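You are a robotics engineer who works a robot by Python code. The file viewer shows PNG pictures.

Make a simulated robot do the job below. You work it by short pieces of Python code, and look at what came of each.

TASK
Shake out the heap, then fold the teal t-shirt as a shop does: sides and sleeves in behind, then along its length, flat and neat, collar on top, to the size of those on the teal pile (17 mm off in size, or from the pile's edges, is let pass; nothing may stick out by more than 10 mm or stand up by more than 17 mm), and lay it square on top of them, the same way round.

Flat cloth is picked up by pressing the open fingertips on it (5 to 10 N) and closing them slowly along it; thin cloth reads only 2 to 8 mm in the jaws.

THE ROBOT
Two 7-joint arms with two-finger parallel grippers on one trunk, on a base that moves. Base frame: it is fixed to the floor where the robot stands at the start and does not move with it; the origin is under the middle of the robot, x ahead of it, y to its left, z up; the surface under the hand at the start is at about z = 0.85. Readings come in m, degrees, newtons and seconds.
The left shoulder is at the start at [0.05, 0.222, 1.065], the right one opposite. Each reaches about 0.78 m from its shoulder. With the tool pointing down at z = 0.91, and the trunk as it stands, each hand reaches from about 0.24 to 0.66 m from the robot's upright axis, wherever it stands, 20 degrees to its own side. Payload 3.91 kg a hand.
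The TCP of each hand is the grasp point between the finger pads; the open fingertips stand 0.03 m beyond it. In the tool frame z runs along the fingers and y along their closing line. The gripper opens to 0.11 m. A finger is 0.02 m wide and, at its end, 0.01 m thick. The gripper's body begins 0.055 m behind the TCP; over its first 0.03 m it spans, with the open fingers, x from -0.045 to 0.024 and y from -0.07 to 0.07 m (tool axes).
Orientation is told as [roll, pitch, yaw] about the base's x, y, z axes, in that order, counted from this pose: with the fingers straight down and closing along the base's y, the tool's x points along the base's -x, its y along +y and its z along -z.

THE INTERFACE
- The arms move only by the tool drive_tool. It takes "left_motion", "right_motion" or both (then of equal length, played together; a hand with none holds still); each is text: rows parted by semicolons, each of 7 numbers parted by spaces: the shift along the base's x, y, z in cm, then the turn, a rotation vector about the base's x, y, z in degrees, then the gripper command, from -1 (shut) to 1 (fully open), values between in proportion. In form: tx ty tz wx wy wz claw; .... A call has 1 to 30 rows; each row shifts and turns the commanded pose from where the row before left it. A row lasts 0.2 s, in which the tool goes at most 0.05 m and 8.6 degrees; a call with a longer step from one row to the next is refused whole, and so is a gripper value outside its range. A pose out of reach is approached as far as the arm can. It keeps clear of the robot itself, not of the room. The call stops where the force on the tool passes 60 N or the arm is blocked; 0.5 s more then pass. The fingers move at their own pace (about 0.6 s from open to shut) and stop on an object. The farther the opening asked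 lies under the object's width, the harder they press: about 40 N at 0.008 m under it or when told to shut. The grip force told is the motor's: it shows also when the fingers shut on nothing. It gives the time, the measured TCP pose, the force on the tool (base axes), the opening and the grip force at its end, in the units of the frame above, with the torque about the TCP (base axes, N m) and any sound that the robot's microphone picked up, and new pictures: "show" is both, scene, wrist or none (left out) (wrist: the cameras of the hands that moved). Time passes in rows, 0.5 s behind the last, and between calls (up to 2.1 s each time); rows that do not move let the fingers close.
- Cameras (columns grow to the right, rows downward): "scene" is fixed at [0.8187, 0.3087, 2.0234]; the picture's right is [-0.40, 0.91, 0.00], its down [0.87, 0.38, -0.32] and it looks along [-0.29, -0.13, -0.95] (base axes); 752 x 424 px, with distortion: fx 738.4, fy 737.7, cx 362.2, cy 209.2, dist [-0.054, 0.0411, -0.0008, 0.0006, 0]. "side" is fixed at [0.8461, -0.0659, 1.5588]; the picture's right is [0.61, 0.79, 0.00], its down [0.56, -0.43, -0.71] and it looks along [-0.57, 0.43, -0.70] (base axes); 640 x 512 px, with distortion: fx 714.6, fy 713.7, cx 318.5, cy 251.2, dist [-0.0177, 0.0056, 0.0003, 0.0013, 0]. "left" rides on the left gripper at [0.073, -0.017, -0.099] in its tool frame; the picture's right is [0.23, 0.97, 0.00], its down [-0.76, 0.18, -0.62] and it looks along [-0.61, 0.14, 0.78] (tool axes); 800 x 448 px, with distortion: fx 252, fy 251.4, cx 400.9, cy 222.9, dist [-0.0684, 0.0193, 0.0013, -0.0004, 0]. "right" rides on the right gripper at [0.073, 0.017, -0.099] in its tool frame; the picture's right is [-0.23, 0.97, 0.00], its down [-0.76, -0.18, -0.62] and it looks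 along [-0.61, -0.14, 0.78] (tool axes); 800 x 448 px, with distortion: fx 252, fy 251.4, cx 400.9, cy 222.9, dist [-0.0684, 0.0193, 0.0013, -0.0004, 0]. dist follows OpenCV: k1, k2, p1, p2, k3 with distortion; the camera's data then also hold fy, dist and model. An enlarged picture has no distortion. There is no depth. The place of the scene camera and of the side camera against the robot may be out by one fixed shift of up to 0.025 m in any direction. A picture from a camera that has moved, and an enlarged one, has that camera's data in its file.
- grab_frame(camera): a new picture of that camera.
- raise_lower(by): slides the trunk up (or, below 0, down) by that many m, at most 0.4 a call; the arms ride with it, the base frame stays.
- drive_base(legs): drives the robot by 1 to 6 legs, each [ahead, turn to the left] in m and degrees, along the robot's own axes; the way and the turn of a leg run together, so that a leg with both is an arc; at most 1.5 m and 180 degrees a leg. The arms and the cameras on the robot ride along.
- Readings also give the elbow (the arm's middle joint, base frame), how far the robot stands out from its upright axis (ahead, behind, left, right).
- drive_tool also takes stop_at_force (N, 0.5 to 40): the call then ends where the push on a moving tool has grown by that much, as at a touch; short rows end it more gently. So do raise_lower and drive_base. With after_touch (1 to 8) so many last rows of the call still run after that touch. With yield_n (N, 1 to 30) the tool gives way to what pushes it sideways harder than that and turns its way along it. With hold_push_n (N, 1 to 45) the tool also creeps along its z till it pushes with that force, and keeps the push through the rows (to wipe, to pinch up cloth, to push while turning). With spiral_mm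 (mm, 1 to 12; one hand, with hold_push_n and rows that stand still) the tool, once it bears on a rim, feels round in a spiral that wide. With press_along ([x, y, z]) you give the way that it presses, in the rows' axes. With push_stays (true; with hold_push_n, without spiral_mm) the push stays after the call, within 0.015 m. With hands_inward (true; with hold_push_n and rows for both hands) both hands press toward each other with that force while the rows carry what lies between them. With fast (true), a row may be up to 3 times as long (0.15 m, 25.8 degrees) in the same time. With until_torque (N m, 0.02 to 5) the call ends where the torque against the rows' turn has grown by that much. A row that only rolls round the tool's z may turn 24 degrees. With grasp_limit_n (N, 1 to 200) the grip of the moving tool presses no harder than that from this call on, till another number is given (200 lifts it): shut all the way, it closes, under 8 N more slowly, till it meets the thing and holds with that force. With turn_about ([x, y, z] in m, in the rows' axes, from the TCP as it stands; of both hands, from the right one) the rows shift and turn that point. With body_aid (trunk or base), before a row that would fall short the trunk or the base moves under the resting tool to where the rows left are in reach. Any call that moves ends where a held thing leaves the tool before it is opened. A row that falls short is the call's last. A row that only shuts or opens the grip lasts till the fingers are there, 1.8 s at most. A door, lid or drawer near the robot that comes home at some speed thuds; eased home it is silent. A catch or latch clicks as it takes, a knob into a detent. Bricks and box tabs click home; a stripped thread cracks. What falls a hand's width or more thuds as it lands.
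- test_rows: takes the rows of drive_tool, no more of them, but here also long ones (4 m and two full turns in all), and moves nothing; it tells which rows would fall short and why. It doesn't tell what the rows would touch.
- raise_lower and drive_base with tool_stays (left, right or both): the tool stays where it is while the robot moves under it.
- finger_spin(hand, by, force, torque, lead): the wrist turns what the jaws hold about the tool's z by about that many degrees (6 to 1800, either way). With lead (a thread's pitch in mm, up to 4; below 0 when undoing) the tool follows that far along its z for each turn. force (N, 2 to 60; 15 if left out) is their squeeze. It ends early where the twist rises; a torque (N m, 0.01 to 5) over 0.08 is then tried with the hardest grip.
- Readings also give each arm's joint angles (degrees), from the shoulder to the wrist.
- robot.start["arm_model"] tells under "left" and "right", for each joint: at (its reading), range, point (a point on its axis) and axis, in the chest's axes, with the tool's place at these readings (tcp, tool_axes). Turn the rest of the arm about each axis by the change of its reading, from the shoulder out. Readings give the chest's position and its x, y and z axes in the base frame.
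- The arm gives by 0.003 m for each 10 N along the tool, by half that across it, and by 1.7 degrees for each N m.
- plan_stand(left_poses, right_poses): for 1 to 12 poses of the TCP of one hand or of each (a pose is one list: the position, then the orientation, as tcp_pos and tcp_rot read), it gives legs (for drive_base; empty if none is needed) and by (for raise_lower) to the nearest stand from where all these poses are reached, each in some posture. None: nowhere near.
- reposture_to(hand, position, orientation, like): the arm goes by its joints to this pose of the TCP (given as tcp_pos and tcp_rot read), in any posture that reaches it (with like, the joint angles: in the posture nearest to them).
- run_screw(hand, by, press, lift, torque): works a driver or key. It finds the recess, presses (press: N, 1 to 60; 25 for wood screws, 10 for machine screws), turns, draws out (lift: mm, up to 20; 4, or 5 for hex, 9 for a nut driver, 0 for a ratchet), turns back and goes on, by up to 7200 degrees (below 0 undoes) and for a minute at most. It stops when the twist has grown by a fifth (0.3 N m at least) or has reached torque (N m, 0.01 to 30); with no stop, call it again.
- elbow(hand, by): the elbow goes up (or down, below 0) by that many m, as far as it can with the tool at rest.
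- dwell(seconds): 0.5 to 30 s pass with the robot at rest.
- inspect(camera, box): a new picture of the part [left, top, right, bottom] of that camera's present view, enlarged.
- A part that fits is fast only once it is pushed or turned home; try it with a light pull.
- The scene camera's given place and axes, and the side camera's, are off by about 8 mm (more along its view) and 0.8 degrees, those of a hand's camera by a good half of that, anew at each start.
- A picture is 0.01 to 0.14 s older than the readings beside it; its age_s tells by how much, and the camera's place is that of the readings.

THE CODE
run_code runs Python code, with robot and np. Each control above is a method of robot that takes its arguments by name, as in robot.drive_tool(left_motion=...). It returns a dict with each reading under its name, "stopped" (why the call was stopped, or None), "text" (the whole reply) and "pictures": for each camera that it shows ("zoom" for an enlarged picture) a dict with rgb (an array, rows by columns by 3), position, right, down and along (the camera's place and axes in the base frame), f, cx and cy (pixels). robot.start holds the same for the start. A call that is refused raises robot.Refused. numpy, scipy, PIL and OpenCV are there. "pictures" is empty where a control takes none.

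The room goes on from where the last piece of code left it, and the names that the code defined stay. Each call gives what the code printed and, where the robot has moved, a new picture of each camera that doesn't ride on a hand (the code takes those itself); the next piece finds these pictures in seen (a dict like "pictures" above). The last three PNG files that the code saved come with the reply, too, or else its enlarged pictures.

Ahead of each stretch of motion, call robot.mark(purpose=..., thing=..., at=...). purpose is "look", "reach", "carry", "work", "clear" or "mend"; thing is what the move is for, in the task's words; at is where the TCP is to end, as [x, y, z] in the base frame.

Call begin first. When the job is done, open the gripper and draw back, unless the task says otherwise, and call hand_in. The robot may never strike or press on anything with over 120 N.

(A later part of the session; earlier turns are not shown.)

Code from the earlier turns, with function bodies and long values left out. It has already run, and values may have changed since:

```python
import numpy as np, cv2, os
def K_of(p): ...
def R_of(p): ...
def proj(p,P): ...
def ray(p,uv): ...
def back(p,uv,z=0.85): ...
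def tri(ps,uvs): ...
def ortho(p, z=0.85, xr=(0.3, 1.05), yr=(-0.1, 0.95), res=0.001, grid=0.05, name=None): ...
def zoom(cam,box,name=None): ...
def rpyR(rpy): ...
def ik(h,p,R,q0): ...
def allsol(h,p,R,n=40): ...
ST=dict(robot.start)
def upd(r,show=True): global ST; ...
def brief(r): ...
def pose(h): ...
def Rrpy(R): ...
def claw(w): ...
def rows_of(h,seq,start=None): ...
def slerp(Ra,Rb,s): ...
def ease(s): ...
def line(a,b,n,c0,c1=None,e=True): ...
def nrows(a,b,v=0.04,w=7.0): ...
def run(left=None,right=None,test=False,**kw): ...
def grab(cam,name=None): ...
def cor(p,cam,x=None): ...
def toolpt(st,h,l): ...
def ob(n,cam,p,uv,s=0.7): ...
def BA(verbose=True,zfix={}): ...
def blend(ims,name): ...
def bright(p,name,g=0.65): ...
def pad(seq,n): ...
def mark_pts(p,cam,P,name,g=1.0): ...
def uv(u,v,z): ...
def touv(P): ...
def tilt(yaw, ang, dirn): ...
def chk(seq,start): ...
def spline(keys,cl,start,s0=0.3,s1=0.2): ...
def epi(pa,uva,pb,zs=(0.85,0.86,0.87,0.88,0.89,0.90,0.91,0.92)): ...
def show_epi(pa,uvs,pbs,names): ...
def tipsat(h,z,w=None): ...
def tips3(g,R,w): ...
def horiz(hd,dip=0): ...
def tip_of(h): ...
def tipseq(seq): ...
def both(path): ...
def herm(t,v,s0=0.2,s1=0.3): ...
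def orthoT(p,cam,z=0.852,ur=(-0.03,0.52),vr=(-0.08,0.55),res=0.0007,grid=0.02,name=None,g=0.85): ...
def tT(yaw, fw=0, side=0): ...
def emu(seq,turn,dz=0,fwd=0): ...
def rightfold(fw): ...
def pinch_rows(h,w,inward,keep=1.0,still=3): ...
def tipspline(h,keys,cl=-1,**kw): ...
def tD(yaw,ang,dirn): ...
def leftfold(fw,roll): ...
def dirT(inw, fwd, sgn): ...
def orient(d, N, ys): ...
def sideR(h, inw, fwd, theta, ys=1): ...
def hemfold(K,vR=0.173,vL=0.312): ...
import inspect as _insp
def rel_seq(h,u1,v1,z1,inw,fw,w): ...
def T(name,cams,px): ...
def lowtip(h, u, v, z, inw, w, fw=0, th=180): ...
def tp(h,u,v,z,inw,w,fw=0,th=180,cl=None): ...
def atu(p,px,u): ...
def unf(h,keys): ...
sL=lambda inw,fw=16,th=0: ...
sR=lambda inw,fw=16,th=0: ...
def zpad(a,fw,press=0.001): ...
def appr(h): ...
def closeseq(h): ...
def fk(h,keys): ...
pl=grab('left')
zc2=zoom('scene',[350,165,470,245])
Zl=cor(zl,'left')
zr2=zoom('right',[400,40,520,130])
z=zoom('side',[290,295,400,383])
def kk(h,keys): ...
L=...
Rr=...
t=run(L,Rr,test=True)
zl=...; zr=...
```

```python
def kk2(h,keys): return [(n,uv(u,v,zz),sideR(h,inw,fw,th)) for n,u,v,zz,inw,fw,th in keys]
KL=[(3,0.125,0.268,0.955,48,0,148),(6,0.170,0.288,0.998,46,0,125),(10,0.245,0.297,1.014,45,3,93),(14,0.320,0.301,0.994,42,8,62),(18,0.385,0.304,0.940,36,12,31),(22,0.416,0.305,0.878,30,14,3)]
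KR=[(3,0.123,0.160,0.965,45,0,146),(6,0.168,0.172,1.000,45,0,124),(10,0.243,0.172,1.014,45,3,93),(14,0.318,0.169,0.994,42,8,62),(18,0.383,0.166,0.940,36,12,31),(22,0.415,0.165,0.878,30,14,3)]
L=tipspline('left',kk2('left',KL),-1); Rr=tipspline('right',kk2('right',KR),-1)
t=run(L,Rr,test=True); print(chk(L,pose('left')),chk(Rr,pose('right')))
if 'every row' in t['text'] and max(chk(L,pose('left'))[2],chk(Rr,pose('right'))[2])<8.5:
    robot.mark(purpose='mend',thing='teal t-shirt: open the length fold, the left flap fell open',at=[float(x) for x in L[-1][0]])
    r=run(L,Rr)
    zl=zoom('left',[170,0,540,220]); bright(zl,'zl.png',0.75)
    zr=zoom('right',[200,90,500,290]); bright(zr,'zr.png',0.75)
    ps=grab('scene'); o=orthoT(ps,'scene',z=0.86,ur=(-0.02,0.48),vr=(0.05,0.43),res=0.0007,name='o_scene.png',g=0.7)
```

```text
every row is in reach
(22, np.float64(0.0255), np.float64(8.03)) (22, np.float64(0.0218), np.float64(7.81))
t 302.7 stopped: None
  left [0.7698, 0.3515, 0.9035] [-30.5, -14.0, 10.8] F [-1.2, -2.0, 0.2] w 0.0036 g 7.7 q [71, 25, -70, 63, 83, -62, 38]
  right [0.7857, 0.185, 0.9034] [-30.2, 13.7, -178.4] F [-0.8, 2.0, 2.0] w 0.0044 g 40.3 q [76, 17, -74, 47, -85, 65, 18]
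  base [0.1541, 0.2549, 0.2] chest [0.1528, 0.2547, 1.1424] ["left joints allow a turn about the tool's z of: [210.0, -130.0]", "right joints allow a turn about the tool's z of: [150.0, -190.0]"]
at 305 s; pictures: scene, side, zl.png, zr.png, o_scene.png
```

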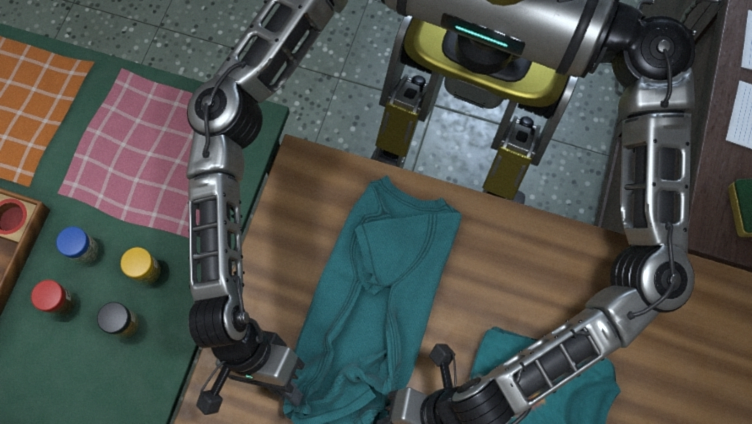

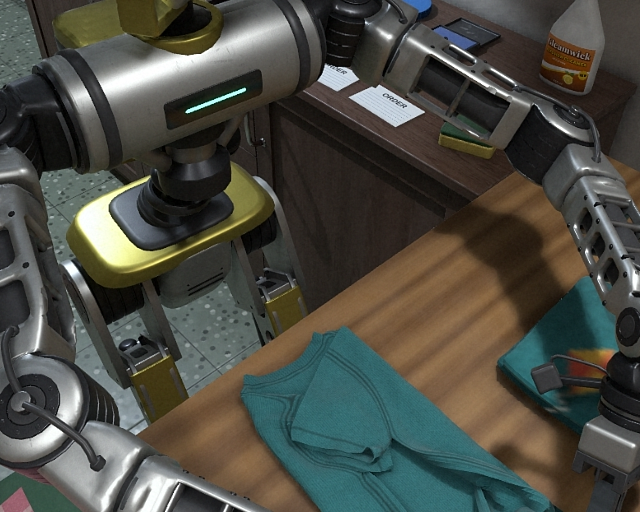

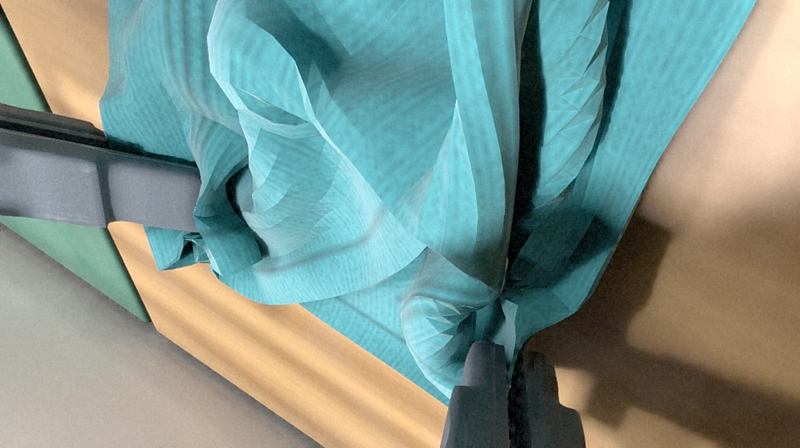

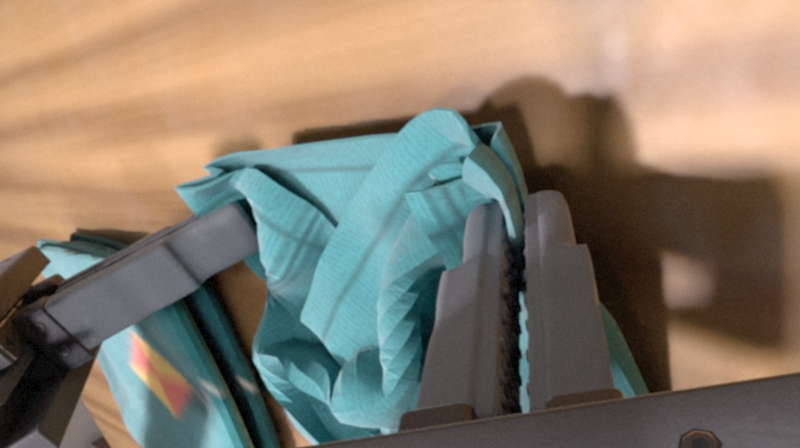

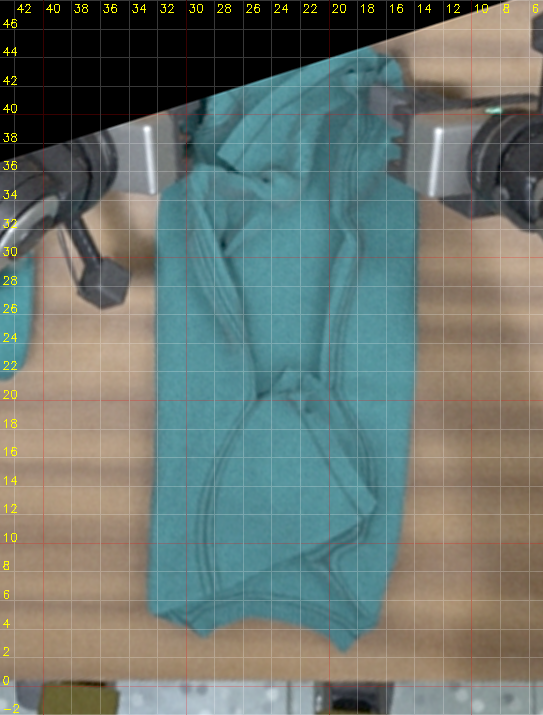

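```python
def letgo(h,endv):
    p,R=pose(h); t0=tip_of(h); d=R[:,2]; t1=t0+np.array([0,0,-0.006])
    a=tipspline(h,[(1,t1,R),(2,t1,R),(4,t1-d*0.03+np.array([0,0,0.002]),R),(8,uv(0.405,endv,0.945),sideR(h,16,10,0))],([0,1,2,5,8],[-1,-1,claw(0.016),claw(0.018),claw(0.035)]))
    return a
L=letgo('left',0.335); Rr=letgo('right',0.135)
t=run(L,Rr,test=True); print(chk(L,pose('left')),chk(Rr,pose('right')))
if 'every row' in t['text']:
    robot.mark(purpose='clear',thing='teal t-shirt: hem',at=[float(x) for x in L[-1][0]])
    r=run(L,Rr)
    zl=zoom('left',[220,0,520,180]); bright(zl,'zl.png',0.75)
    zr=zoom('right',[200,110,480,290]); bright(zr,'zr.png',0.75)
    zc=zoom('scene',[260,270,440,424]); bright(zc,'zc.png',0.65)
```

```text
every row is in reach
(8, np.float64(0.0193), np.float64(3.67)) (8, np.float64(0.0192), np.float64(3.58))
t 314.8 stopped: None
  left [0.7577, 0.3756, 0.974] [-15.9, -9.5, 8.5] F [-0.7, 3.8, 0.2] w 0.0347 g 0.1 q [84, 23, -74, 62, 83, -81, 44]
  right [0.7803, 0.1594, 0.9732] [-16.1, 9.3, -176.5] F [0.7, -0.2, 1.0] w 0.0355 g 0.0 q [87, 15, -79, 46, -89, 80, 25]
  base [0.1541, 0.2549, 0.2] chest [0.1528, 0.2545, 1.142] ["left joints allow a turn about the tool's z of: [210.0, -130.0]", "right joints allow a turn about the tool's z of: [140.0, -190.0]"]
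at 315 s; pictures: scene, side, zl.png, zr.png, zc.png
```

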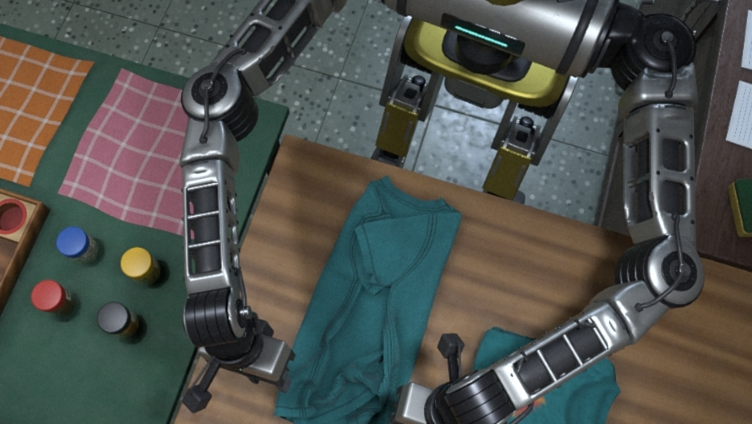

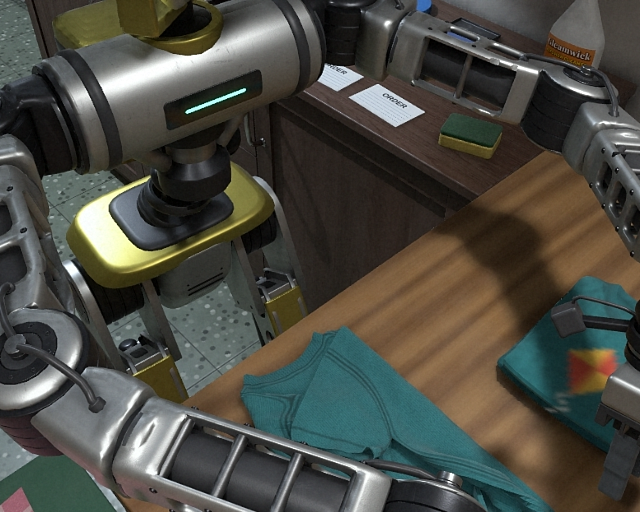

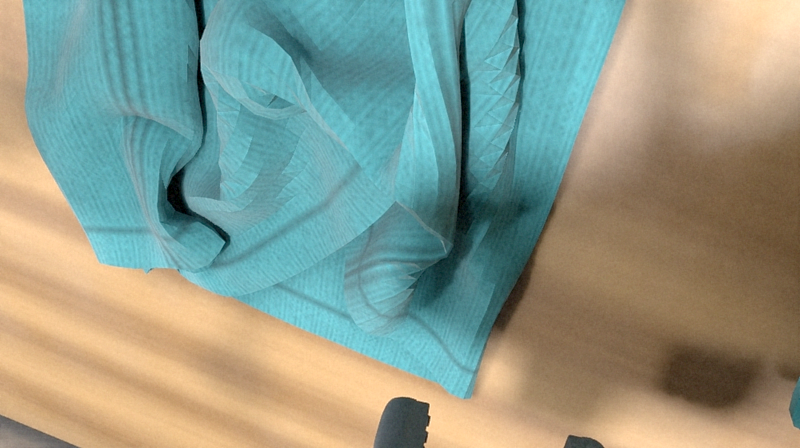

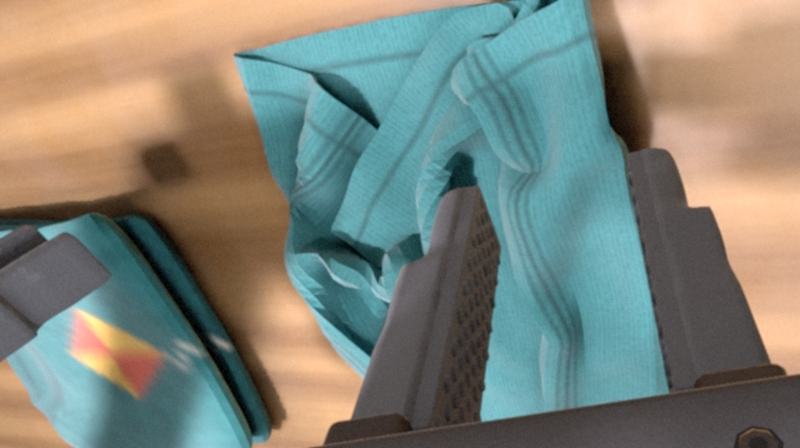

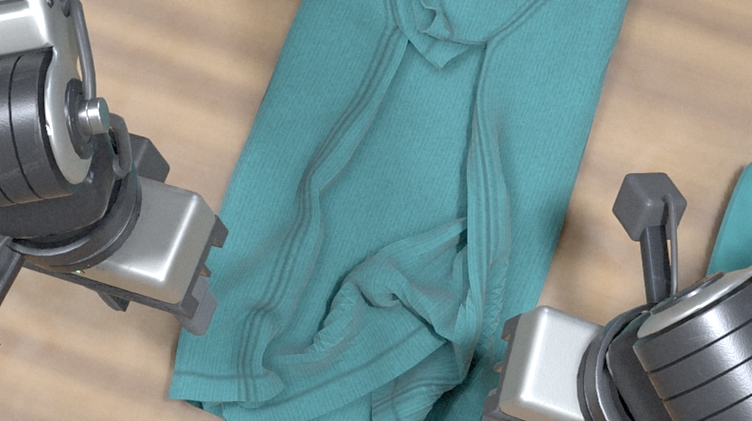

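```python
Zs=None; Zl=cor(zl,'left'); Zr=cor(zr,'right'); Zc=cor(zc,'scene')
T('front L corner',[Zl,Zr],[(468,398),(236,55)])
T('back hem slump',[Zl,Zr,Zc],[(396,202),(333,234),(445,342)])
T('kink',[Zl,Zc],[(447,252),(470,362)])
T('curl',[Zl,Zr],[(400,325),(314,76)])
T('seam end L',[Zl,Zr],[(352,312),(362,118)])
T('front R corner',[Zl,Zr,Zc],[(100,263),(583,-5),(169,399)])
T('R flap tip',[Zl,Zc],[(227,243),(287,389)])
T('R seam end',[Zl,Zr,Zc],[(185,270),(470,48),(248,404)])
pl=grab('left'); pr=grab('right')
o=orthoT(pl,'left',z=0.865,ur=(0.28,0.48),vr=(0.11,0.36),res=0.00035,name='o_l.png',g=0.75)
o=orthoT(pr,'right',z=0.865,ur=(0.28,0.48),vr=(0.11,0.36),res=0.00035,name='o_r.png',g=0.75)
zl2=zoom('left',[330,60,430,150]); bright(zl2,'zl2.png',0.6)
```

```text
front L corner [0.453 0.309 0.855] [0.001 0.001]
back hem slump [0.375 0.277 0.881] [0.004 0.003 0.002]
kink [0.382 0.297 0.893] [0.003 0.003]
curl [0.436 0.274 0.852] [0.001 0.001]
seam end L [0.423 0.255 0.864] [0.007 0.007]
front R corner [0.447 0.143 0.868] [0.003 0.002 0.001]
R flap tip [0.423 0.203 0.862] [0.001 0.001]
R seam end [0.437 0.187 0.87 ] [0.001 0.001 0.002]
at 315 s; pictures: o_l.png, o_r.png, zl2.png
```

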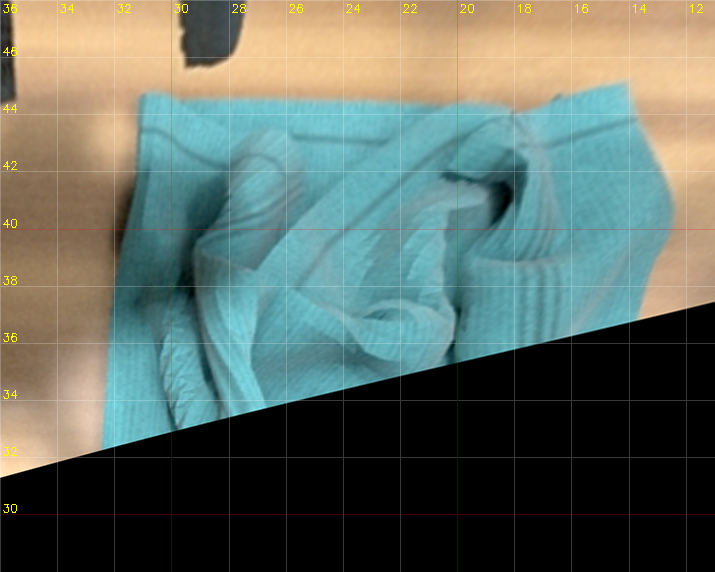

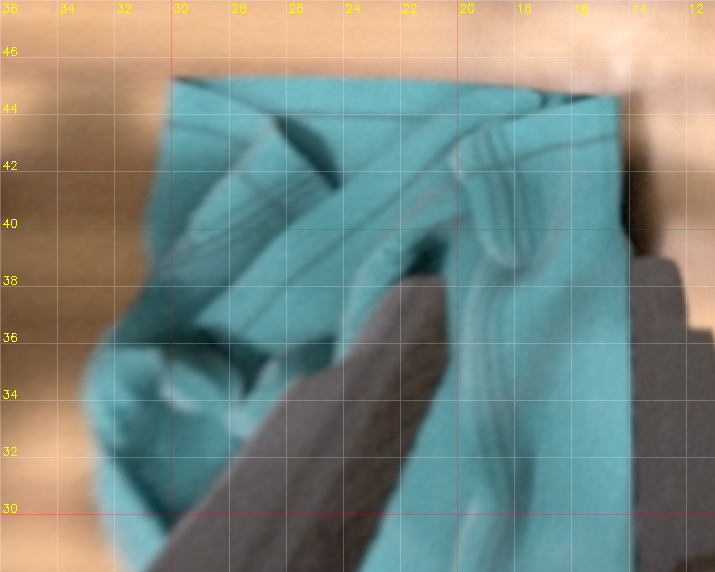

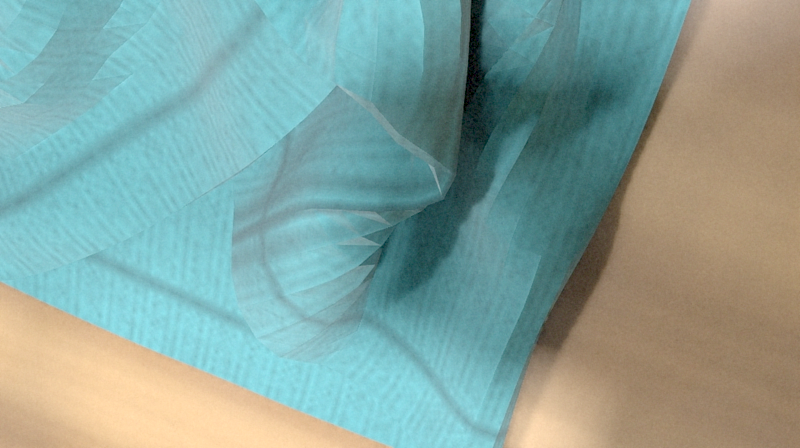

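```python
w=0.036
L=tipspline('left',[(4,uv(0.425,0.277,0.895),sideR('left',3,5,0)),(7,uv(0.428,0.270,0.8565),sideR('left',0,4,0))],claw(w))
t=run(L,None,test=True); print(chk(L,pose('left')))
if 'every row' in t['text']:
    robot.mark(purpose='mend',thing='teal t-shirt: end of the left side seam',at=[float(x) for x in L[-1][0]])
    r=run(L,None)
    print(touv(tip_of('left')))
    zl=zoom('left',[300,80,520,220]); bright(zl,'zl.png',0.65)
    zr=zoom('right',[220,110,400,230]); bright(zr,'zr.png',0.7)
```

```text
left hand would fall short: row 5, 6, 7 (row 5: the arm is stretched; short by 0.013 m and 1.0 degrees; no clear posture reaches the last pose from here; it does with the base 0.1 m ahead and 0.0 to the left; it does with the tool turned by [3.0, -30.0, 0.0] degrees about the base axes; with body_aid the robot looks for a place from which the rows are in reach)
(7, np.float64(0.0261), np.float64(3.39))
at 315 s; pictures: scene, side
```

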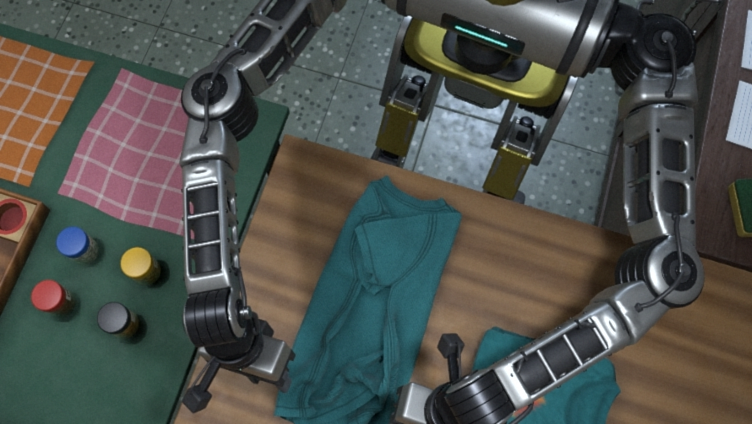

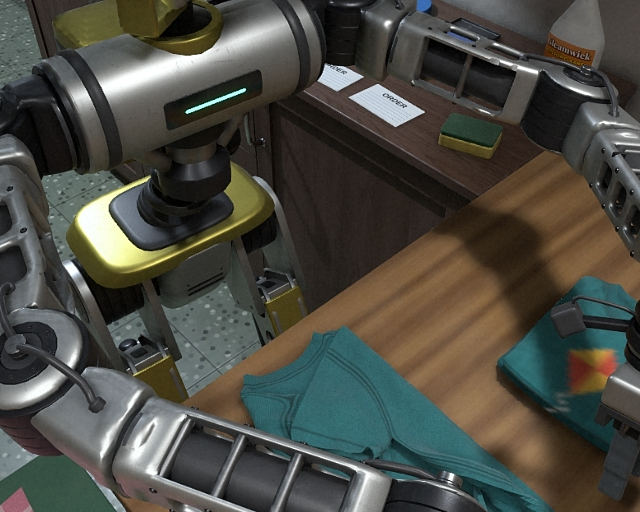

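```python
za=zoom('scene',[360,0,600,200]); bright(za,'zc.png',0.7)
zb=zoom('side',[50,130,330,400]); bright(zb,'zs.png',0.7)
print(za['rgb'].shape, zb['rgb'].shape)
print({k:robot.start[k] for k in robot.start if k in ('stands out','robot x, y, heading','chest position')})
```

```text
(421, 752, 3) (512, 640, 3)
{'robot x, y, heading': [0.0015, -0.0032, 0.0], 'stands out': [0.45, 0.29, 0.51, 0.32], 'chest position': [0.0, 0.0, 1.0651]}
at 315 s; pictures: zc.png, zs.png
```

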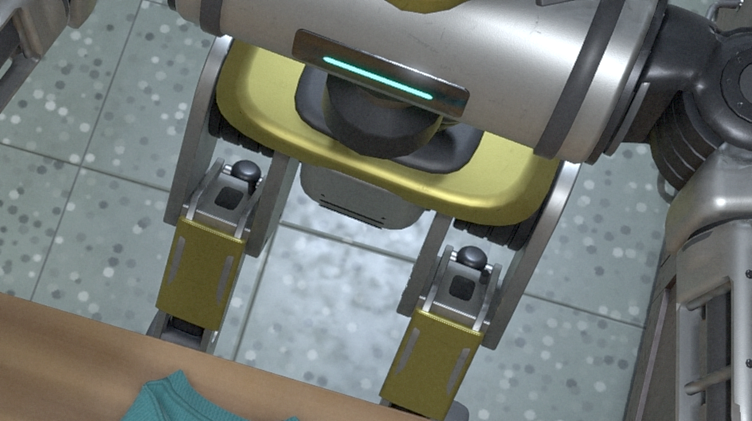

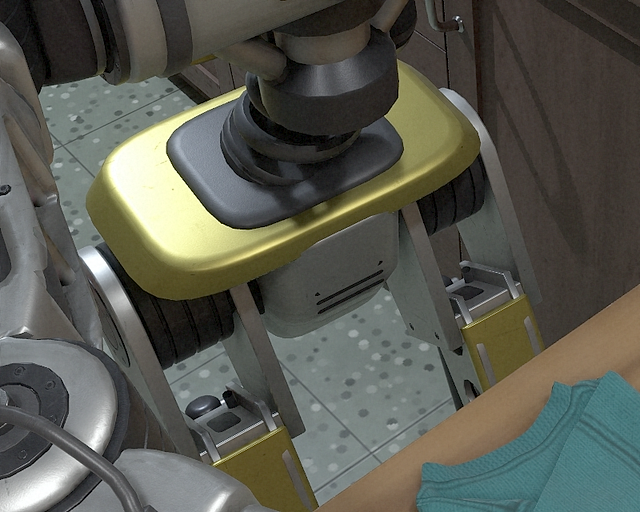

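```python
Za=cor(za,'scene'); Zb=cor(zb,'side')
T('R knee knob',[Za,Zb],[(245,171),(203,405)])
T('R shin top l',[Za,Zb],[(180,218),(214,463)])
T('L shin top r',[Za,Zb],[(482,334),(524,296)])
T('belly vents',[Za,Zb],[(350,210),(350,288)])
T('plate front',[Za,Zb],[(370,172),(330,225)])
for fwd in (0.05,0.07,0.09):
    Lq=tipspline('left',[(10,uv(0.44,0.29,0.856),sideR('left',3,-4,88))],claw(0.05)); Rq=tipspline('right',[(10,uv(0.44,0.19,0.856),sideR('right',3,-4,-88))],claw(0.05))
    print(fwd); t=run(emu(Lq,0,0,fwd),emu(Rq,0,0,fwd),test=True)
```

```text
R knee knob [-0.278  0.173  0.648] [0.001 0.001]
R shin top l [-0.182  0.133  0.701] [0. 0.]
L shin top r [-0.16   0.433  0.688] [0.001 0.001]
belly vents [-0.198  0.284  0.777] [0. 0.]
plate front [-0.214  0.288  0.829] [0.004 0.004]
0.05
right hand would fall short: row 9, 10 (row 9: joint 4 at its end (1 is at the shoulder); short by 0.008 m and 7.0 degrees; no clear posture reaches the last pose from here; it does with the base 0.1 m ahead and 0.0 to the left; it does with the tool turned by [4.0, -30.0, -2.0] degrees about the base axes; with body_aid the robot looks for a place from which the rows are in reach)
0.07
every row is in reach
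0.09
every row is in reach
at 315 s; pictures: scene, side
```

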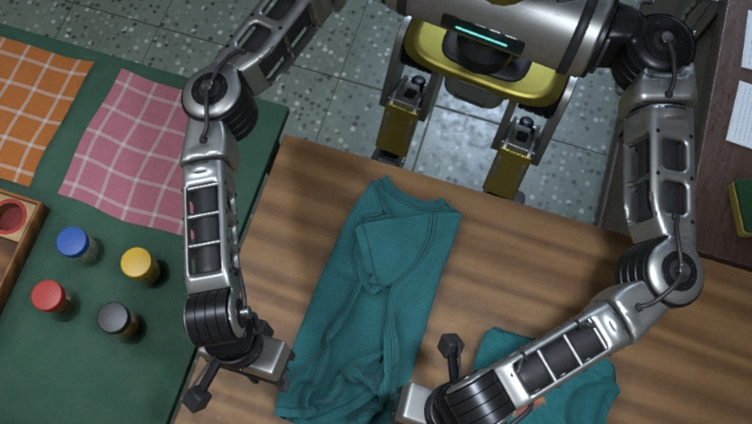

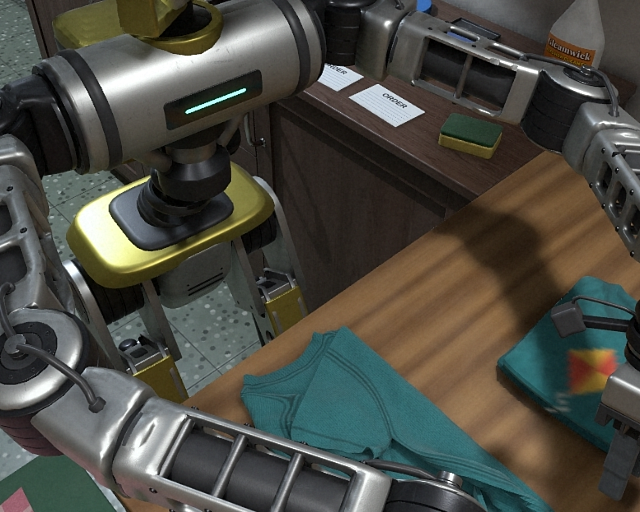

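```python
Rq=rpyR([27.9,-0.2,6.3]) if _insp.signature(rpyR).parameters.__len__()==1 else rpyR(27.9,-0.2,6.3)
pc=np.array([0.4439,0.1143,0.9314])+Rq@np.array([0.073,0.017,-0.099])
cam=dict(pr); cam['position']=pc; cam['right']=Rq@np.array([-0.23,0.97,0]); cam['down']=Rq@np.array([-0.76,-0.18,-0.62]); cam['along']=Rq@np.array([-0.61,-0.14,0.78])
for nm,px,zz in [('wheel1 front',(280,45),0.05),('wheel1 outer',(250,30),0.08),('wheel1 inner',(305,20),0.08),('wheel2',(402,25),0.05),('leg foot a',(215,84),0.0),('leg foot b',(222,100),0.0),('table corner',(118,153),0.85)]:
    print(nm,touv(back(cam,px,zz)))
```

```text
wheel1 front [[-0.06   0.191  0.05 ]]
wheel1 outer [[-0.111  0.127  0.08 ]]
wheel1 inner [[-0.1    0.284  0.08 ]]
wheel2 [[-0.023  0.614  0.05 ]]
leg foot a [[-0.016 -0.036  0.   ]]
leg foot b [[ 0.03  -0.042  0.   ]]
table corner [[0.002 0.005 0.85 ]]
at 315 s; pictures: none, as the robot has not moved
```

```python
robot.mark(purpose='mend',thing='teal t-shirt: step closer to reach the hem',at=[float(x) for x in pose('left')[0]])
r=upd(robot.drive_base(legs=[[0.09,5]],tool_stays='both'))
for h in ['left','right']: print(h,touv(tip_of(h)))
print(touv(np.array(ST['chest position'])))
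```

```text
t 319.1 stopped: stopped in leg 1: the robot was blocked (the scanner: something stands in the base's way); the commanded pose is now the measured one
  left [0.7579, 0.376, 0.9737] [-16.1, -9.4, 8.5] F [-0.4, 2.0, 0.3] w 0.0347 g 0.1 q [82, 27, -74, 78, 82, -81, 53]
  right [0.7808, 0.159, 0.9729] [-16.0, 9.5, -176.5] F [-0.6, 0.8, -0.1] w 0.0355 g 0.1 q [86, 32, -81, 75, -90, 78, 41]
  base [0.2081, 0.2581, 3.4] chest [0.2067, 0.2563, 1.143] ['stops so far: 1', "stopped in leg 1: the robot was blocked (the scanner: something stands in the base's way); the commanded pose is now the measured one"]
left [0.405 0.336 0.945]
right [0.405 0.134 0.944]
[-0.161  0.283  1.143]
at 319 s; pictures: scene, side
```

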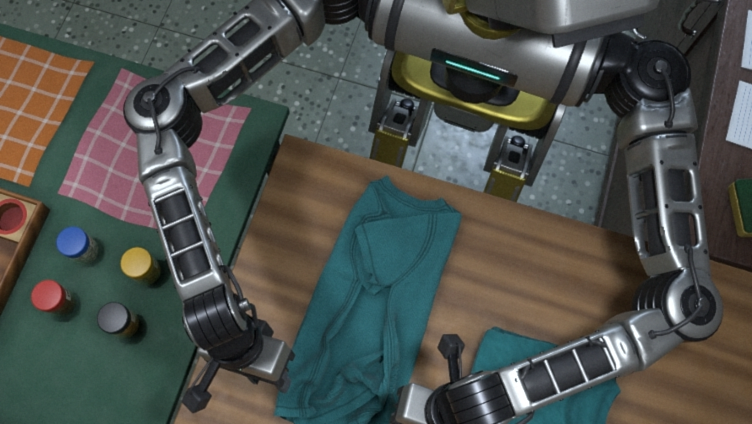

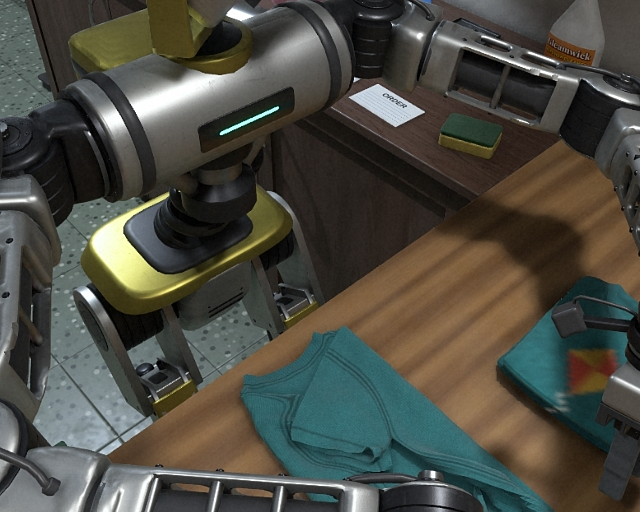

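```python
w=0.036
L=tipspline('left',[(4,uv(0.425,0.277,0.895),sideR('left',3,3,0)),(7,uv(0.428,0.270,0.8565),sideR('left',0,0,0))],claw(w))
t=run(L,None,test=True); print(chk(L,pose('left')))
if 'every row' in t['text']:
    robot.mark(purpose='mend',thing='teal t-shirt: end of the left side seam',at=[float(x) for x in L[-1][0]])
    r=run(L,None)
    print(touv(tip_of('left')))
    zl=zoom('left',[300,80,520,220]); bright(zl,'zl.png',0.65)
    zr=zoom('right',[220,110,400,230]); bright(zr,'zr.png',0.7)
```

```text
every row is in reach
(7, np.float64(0.0262), np.float64(3.63))
t 320.8 stopped: None
  left [0.7929, 0.3044, 0.8865] [0.2, -0.2, 5.9] F [-1.8, 1.8, -0.1] w 0.0347 g 0.0 q [81, -9, -82, 24, 78, -86, 36]
  right [0.7808, 0.1589, 0.9729] [-16.0, 9.5, -176.5] F [-1.2, 1.4, 0.9] w 0.0355 g 0.1 q [86, 32, -81, 75, -90, 78, 41]
  base [0.2081, 0.2581, 3.4] chest [0.2067, 0.2562, 1.143] ["left joints allow a turn about the tool's z of: [200.0, -130.0]", 'stops so far: 1']
[0.427 0.269 0.857]
at 322 s; pictures: scene, side, zl.png, zr.png
```

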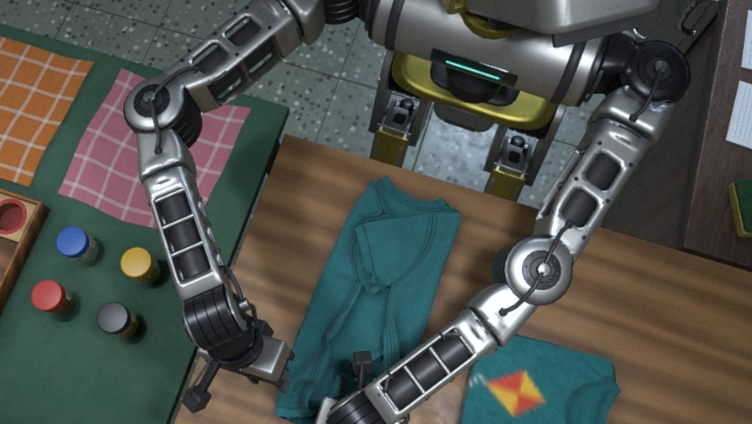

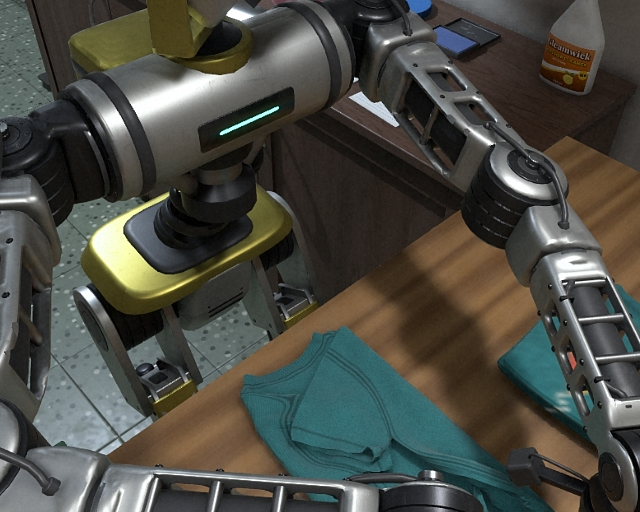

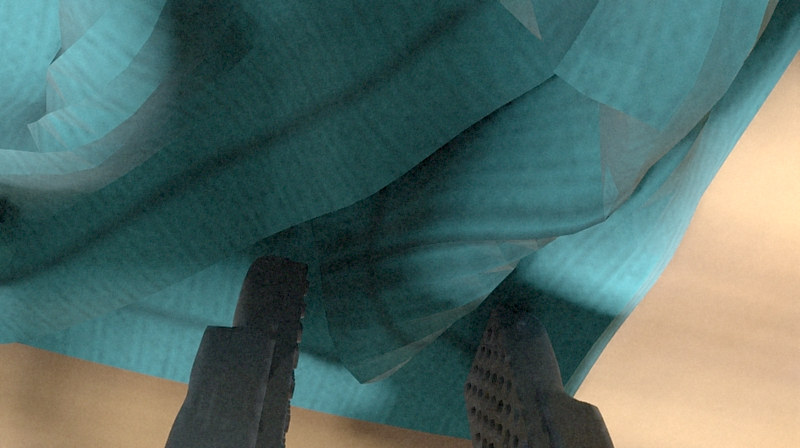

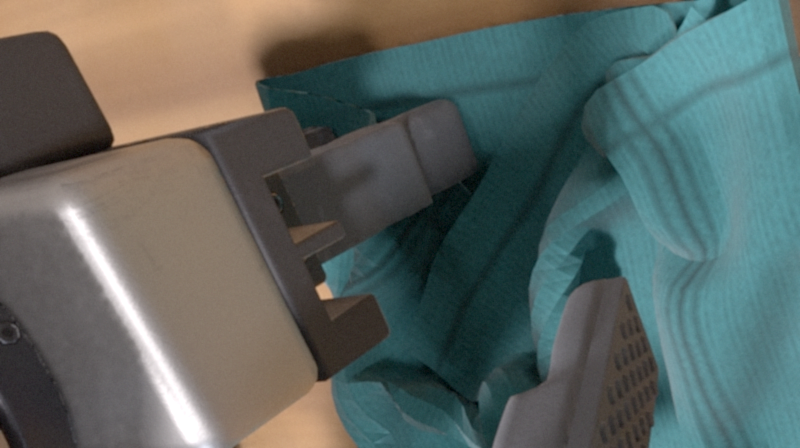

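```python
Rv=sideR('left',0,0,0)
L=tipseq([(uv(0.427,0.267,0.8555),Rv,claw(0.027)),(uv(0.427,0.264,0.8555),Rv,claw(0.019)),(uv(0.427,0.2625,0.8555),Rv,claw(0.0125)),(uv(0.427,0.260,0.8555),Rv,-1),(uv(0.427,0.260,0.8555),Rv,-1),(uv(0.427,0.260,0.8555),Rv,-1)])
L2=tipseq(spline([(3,uv(0.428,0.275,0.892),sideR('left',5,3,0)),(7,uv(0.424,0.325,0.922),sideR('left',20,6,0))],-1,(uv(0.427,0.260,0.8555),Rv)))
t=run(L+L2,None,test=True); print(chk(L+L2,pose('left')))
if 'every row' in t['text']:
    r=run(L,None)
    if ST['left_gripper_width']>0.0012:
        r=run(L2,None)
    print(touv(tip_of('left')))
    zl=zoom('left',[200,0,520,220]); bright(zl,'zl.png',0.7)
    zr=zoom('right',[200,110,480,290]); bright(zr,'zr.png',0.75)
    zc=zoom('scene',[260,270,440,424]); bright(zc,'zc.png',0.65)
```

```text
every row is in reach
(13, np.float64(0.02), np.float64(3.82))
t 326.6 stopped: None
  left [0.7939, 0.2958, 0.8857] [0.0, 0.2, 6.0] F [0.7, 1.5, -0.9] w 0.0026 g 10.3 q [82, -14, -81, 16, 78, -85, 32]
  right [0.7808, 0.1591, 0.9729] [-16.0, 9.5, -176.5] F [0.2, 0.4, 0.5] w 0.0355 g 0.2 q [86, 32, -81, 75, -90, 78, 41]
  base [0.2081, 0.2581, 3.4] chest [0.2067, 0.2563, 1.143] ["left joints allow a turn about the tool's z of: [200.0, -140.0]", 'stops so far: 1']
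t 328.7 stopped: None
  left [0.7795, 0.37, 0.95] [-20.3, -5.5, 8.1] F [-0.1, 0.4, 0.0] w 0.0026 g 10.7 q [78, 22, -72, 66, 85, -80, 45]
  right [0.7807, 0.1592, 0.973] [-16.1, 9.5, -176.5] F [-0.1, 1.7, 2.2] w 0.0355 g 0.1 q [86, 32, -81, 75, -90, 78, 41]
  base [0.2081, 0.2581, 3.4] chest [0.2066, 0.2566, 1.143] ["left joints allow a turn about the tool's z of: [210.0, -130.0]", 'stops so far: 1']
[0.424 0.326 0.922]
at 329 s; pictures: scene, side, zl.png, zr.png, zc.png
```

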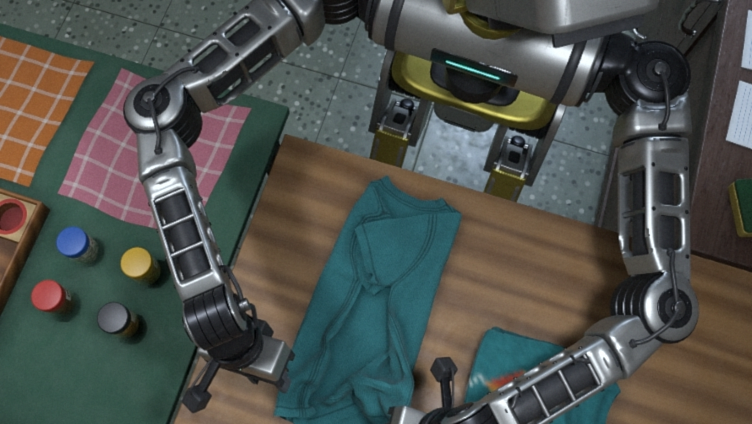

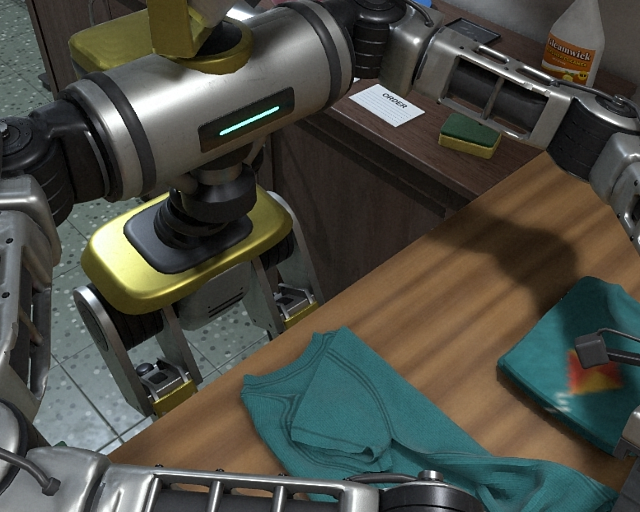

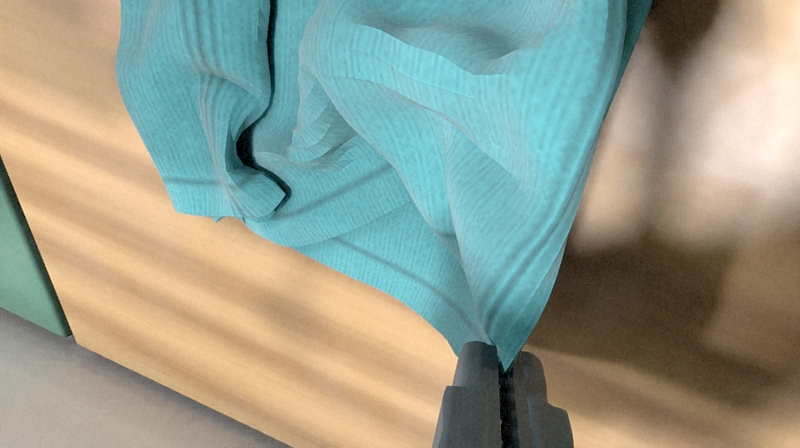

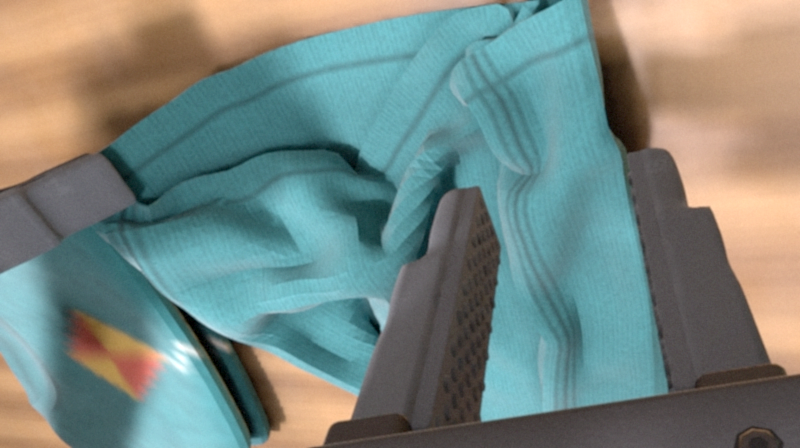

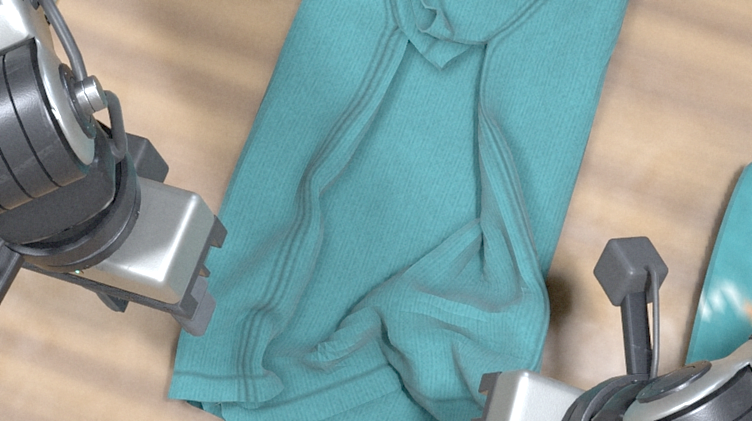

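```python
w=0.030
Rr=tipspline('right',[(4,uv(0.421,0.186,0.900),sideR('right',4,5,0)),(7,uv(0.424,0.195,0.8595),sideR('right',0,2,0))],claw(w))
t=run(None,Rr,test=True); print(chk(Rr,pose('right')))
if 'every row' in t['text']:
    robot.mark(purpose='mend',thing='teal t-shirt: end of the right side seam',at=[float(x) for x in Rr[-1][0]])
    r=run(None,Rr)
    print(touv(tip_of('right')))
    zl=zoom('left',[230,20,400,140]); bright(zl,'zl.png',0.7)
    zr=zoom('right',[290,110,510,250]); bright(zr,'zr.png',0.65)
```

```text
every row is in reach
(7, np.float64(0.0229), np.float64(3.21))
t 331.1 stopped: None
  left [0.7797, 0.3695, 0.9499] [-20.2, -5.5, 8.1] F [-0.6, 0.4, -0.6] w 0.0026 g 10.6 q [78, 22, -72, 66, 85, -80, 45]
  right [0.7961, 0.2293, 0.8896] [-0.2, 2.0, -174.0] F [-1.6, 0.1, 3.8] w 0.0294 g 0.1 q [83, 5, -90, 44, -95, 83, 37]
  base [0.2081, 0.2581, 3.4] chest [0.2066, 0.2563, 1.143] ["right joints allow a turn about the tool's z of: [130.0, -200.0]", 'stops so far: 1']
[0.424 0.194 0.86 ]
at 331 s; pictures: scene, side, zl.png, zr.png
```

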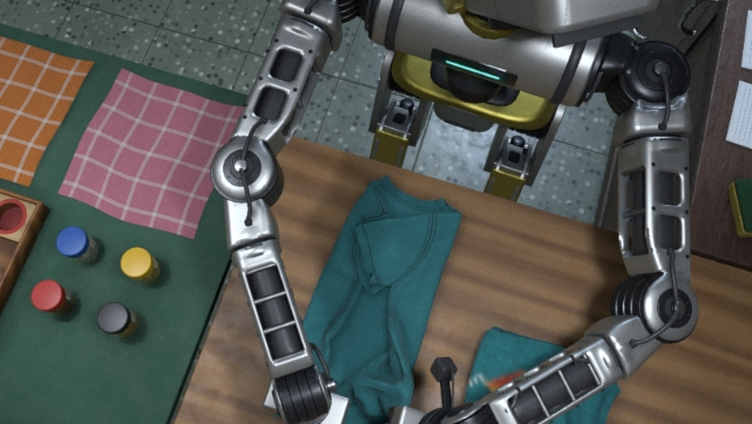

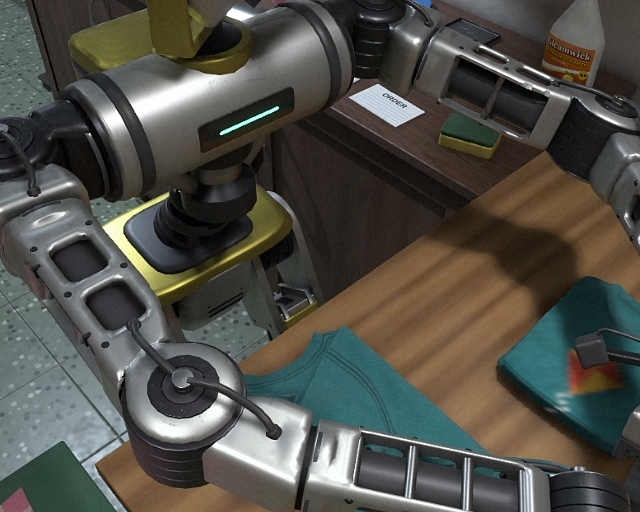

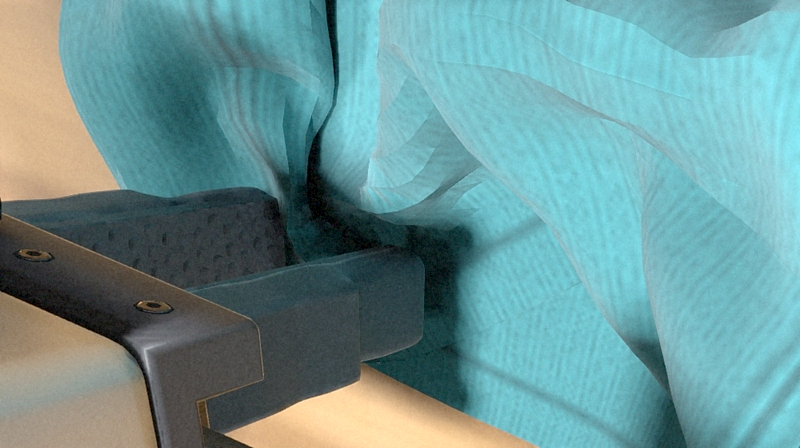

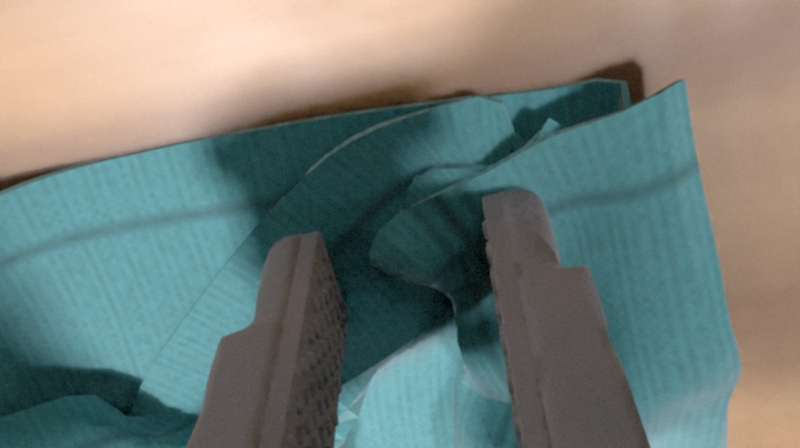

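```python
Rv=sideR('right',0,2,0)
Rr=tipseq([(uv(0.424,0.196,0.859),Rv,claw(0.022)),(uv(0.424,0.198,0.859),Rv,claw(0.016)),(uv(0.424,0.199,0.859),Rv,claw(0.0125)),(uv(0.424,0.201,0.859),Rv,-1),(uv(0.424,0.201,0.859),Rv,-1),(uv(0.424,0.201,0.859),Rv,-1)])
R2=tipseq(spline([(3,uv(0.423,0.186,0.892),sideR('right',6,4,0)),(6,uv(0.418,0.145,0.915),sideR('right',18,6,0))],-1,(uv(0.424,0.201,0.859),Rv)))
t=run(None,Rr+R2,test=True); print(chk(Rr+R2,pose('right')))
if 'every row' in t['text']:
    r=run(None,Rr)
    if ST['right_gripper_width']>0.0012:
        r=run(None,R2)
    print(touv(tip_of('right')))
    zl=zoom('left',[170,0,520,220]); bright(zl,'zl.png',0.7)
    zr=zoom('right',[180,90,480,290]); bright(zr,'zr.png',0.75)
    zc=zoom('scene',[260,270,440,424]); bright(zc,'zc.png',0.65)
```

```text
every row is in reach
(12, np.float64(0.0214), np.float64(4.05))
t 332.4 stopped: None
  left [0.7797, 0.3695, 0.9499] [-20.2, -5.5, 8.1] F [-0.8, 0.3, -0.4] w 0.0026 g 10.0 q [78, 22, -72, 66, 85, -80, 45]
  right [0.7959, 0.237, 0.8892] [0.2, 2.0, -173.9] F [-0.4, -1.7, 1.5] w 0.003 g 9.3 q [83, 4, -90, 43, -96, 83, 37]
  base [0.2081, 0.2581, 3.4] chest [0.2066, 0.2562, 1.143] ["right joints allow a turn about the tool's z of: [130.0, -210.0]", 'stops so far: 1']
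t 334.3 stopped: None
  left [0.7797, 0.3693, 0.9499] [-20.2, -5.5, 8.1] F [-0.2, 0.4, -1.3] w 0.0026 g 10.3 q [78, 22, -72, 66, 85, -80, 45]
  right [0.7942, 0.1696, 0.9435] [-18.1, 5.7, -175.8] F [-0.3, 1.1, 0.4] w 0.003 g 9.4 q [83, 27, -80, 65, -87, 78, 34]
  base [0.2081, 0.2581, 3.4] chest [0.2066, 0.256, 1.143] ["right joints allow a turn about the tool's z of: [140.0, -200.0]", 'stops so far: 1']
[0.418 0.144 0.915]
at 335 s; pictures: scene, side, zl.png, zr.png, zc.png
```

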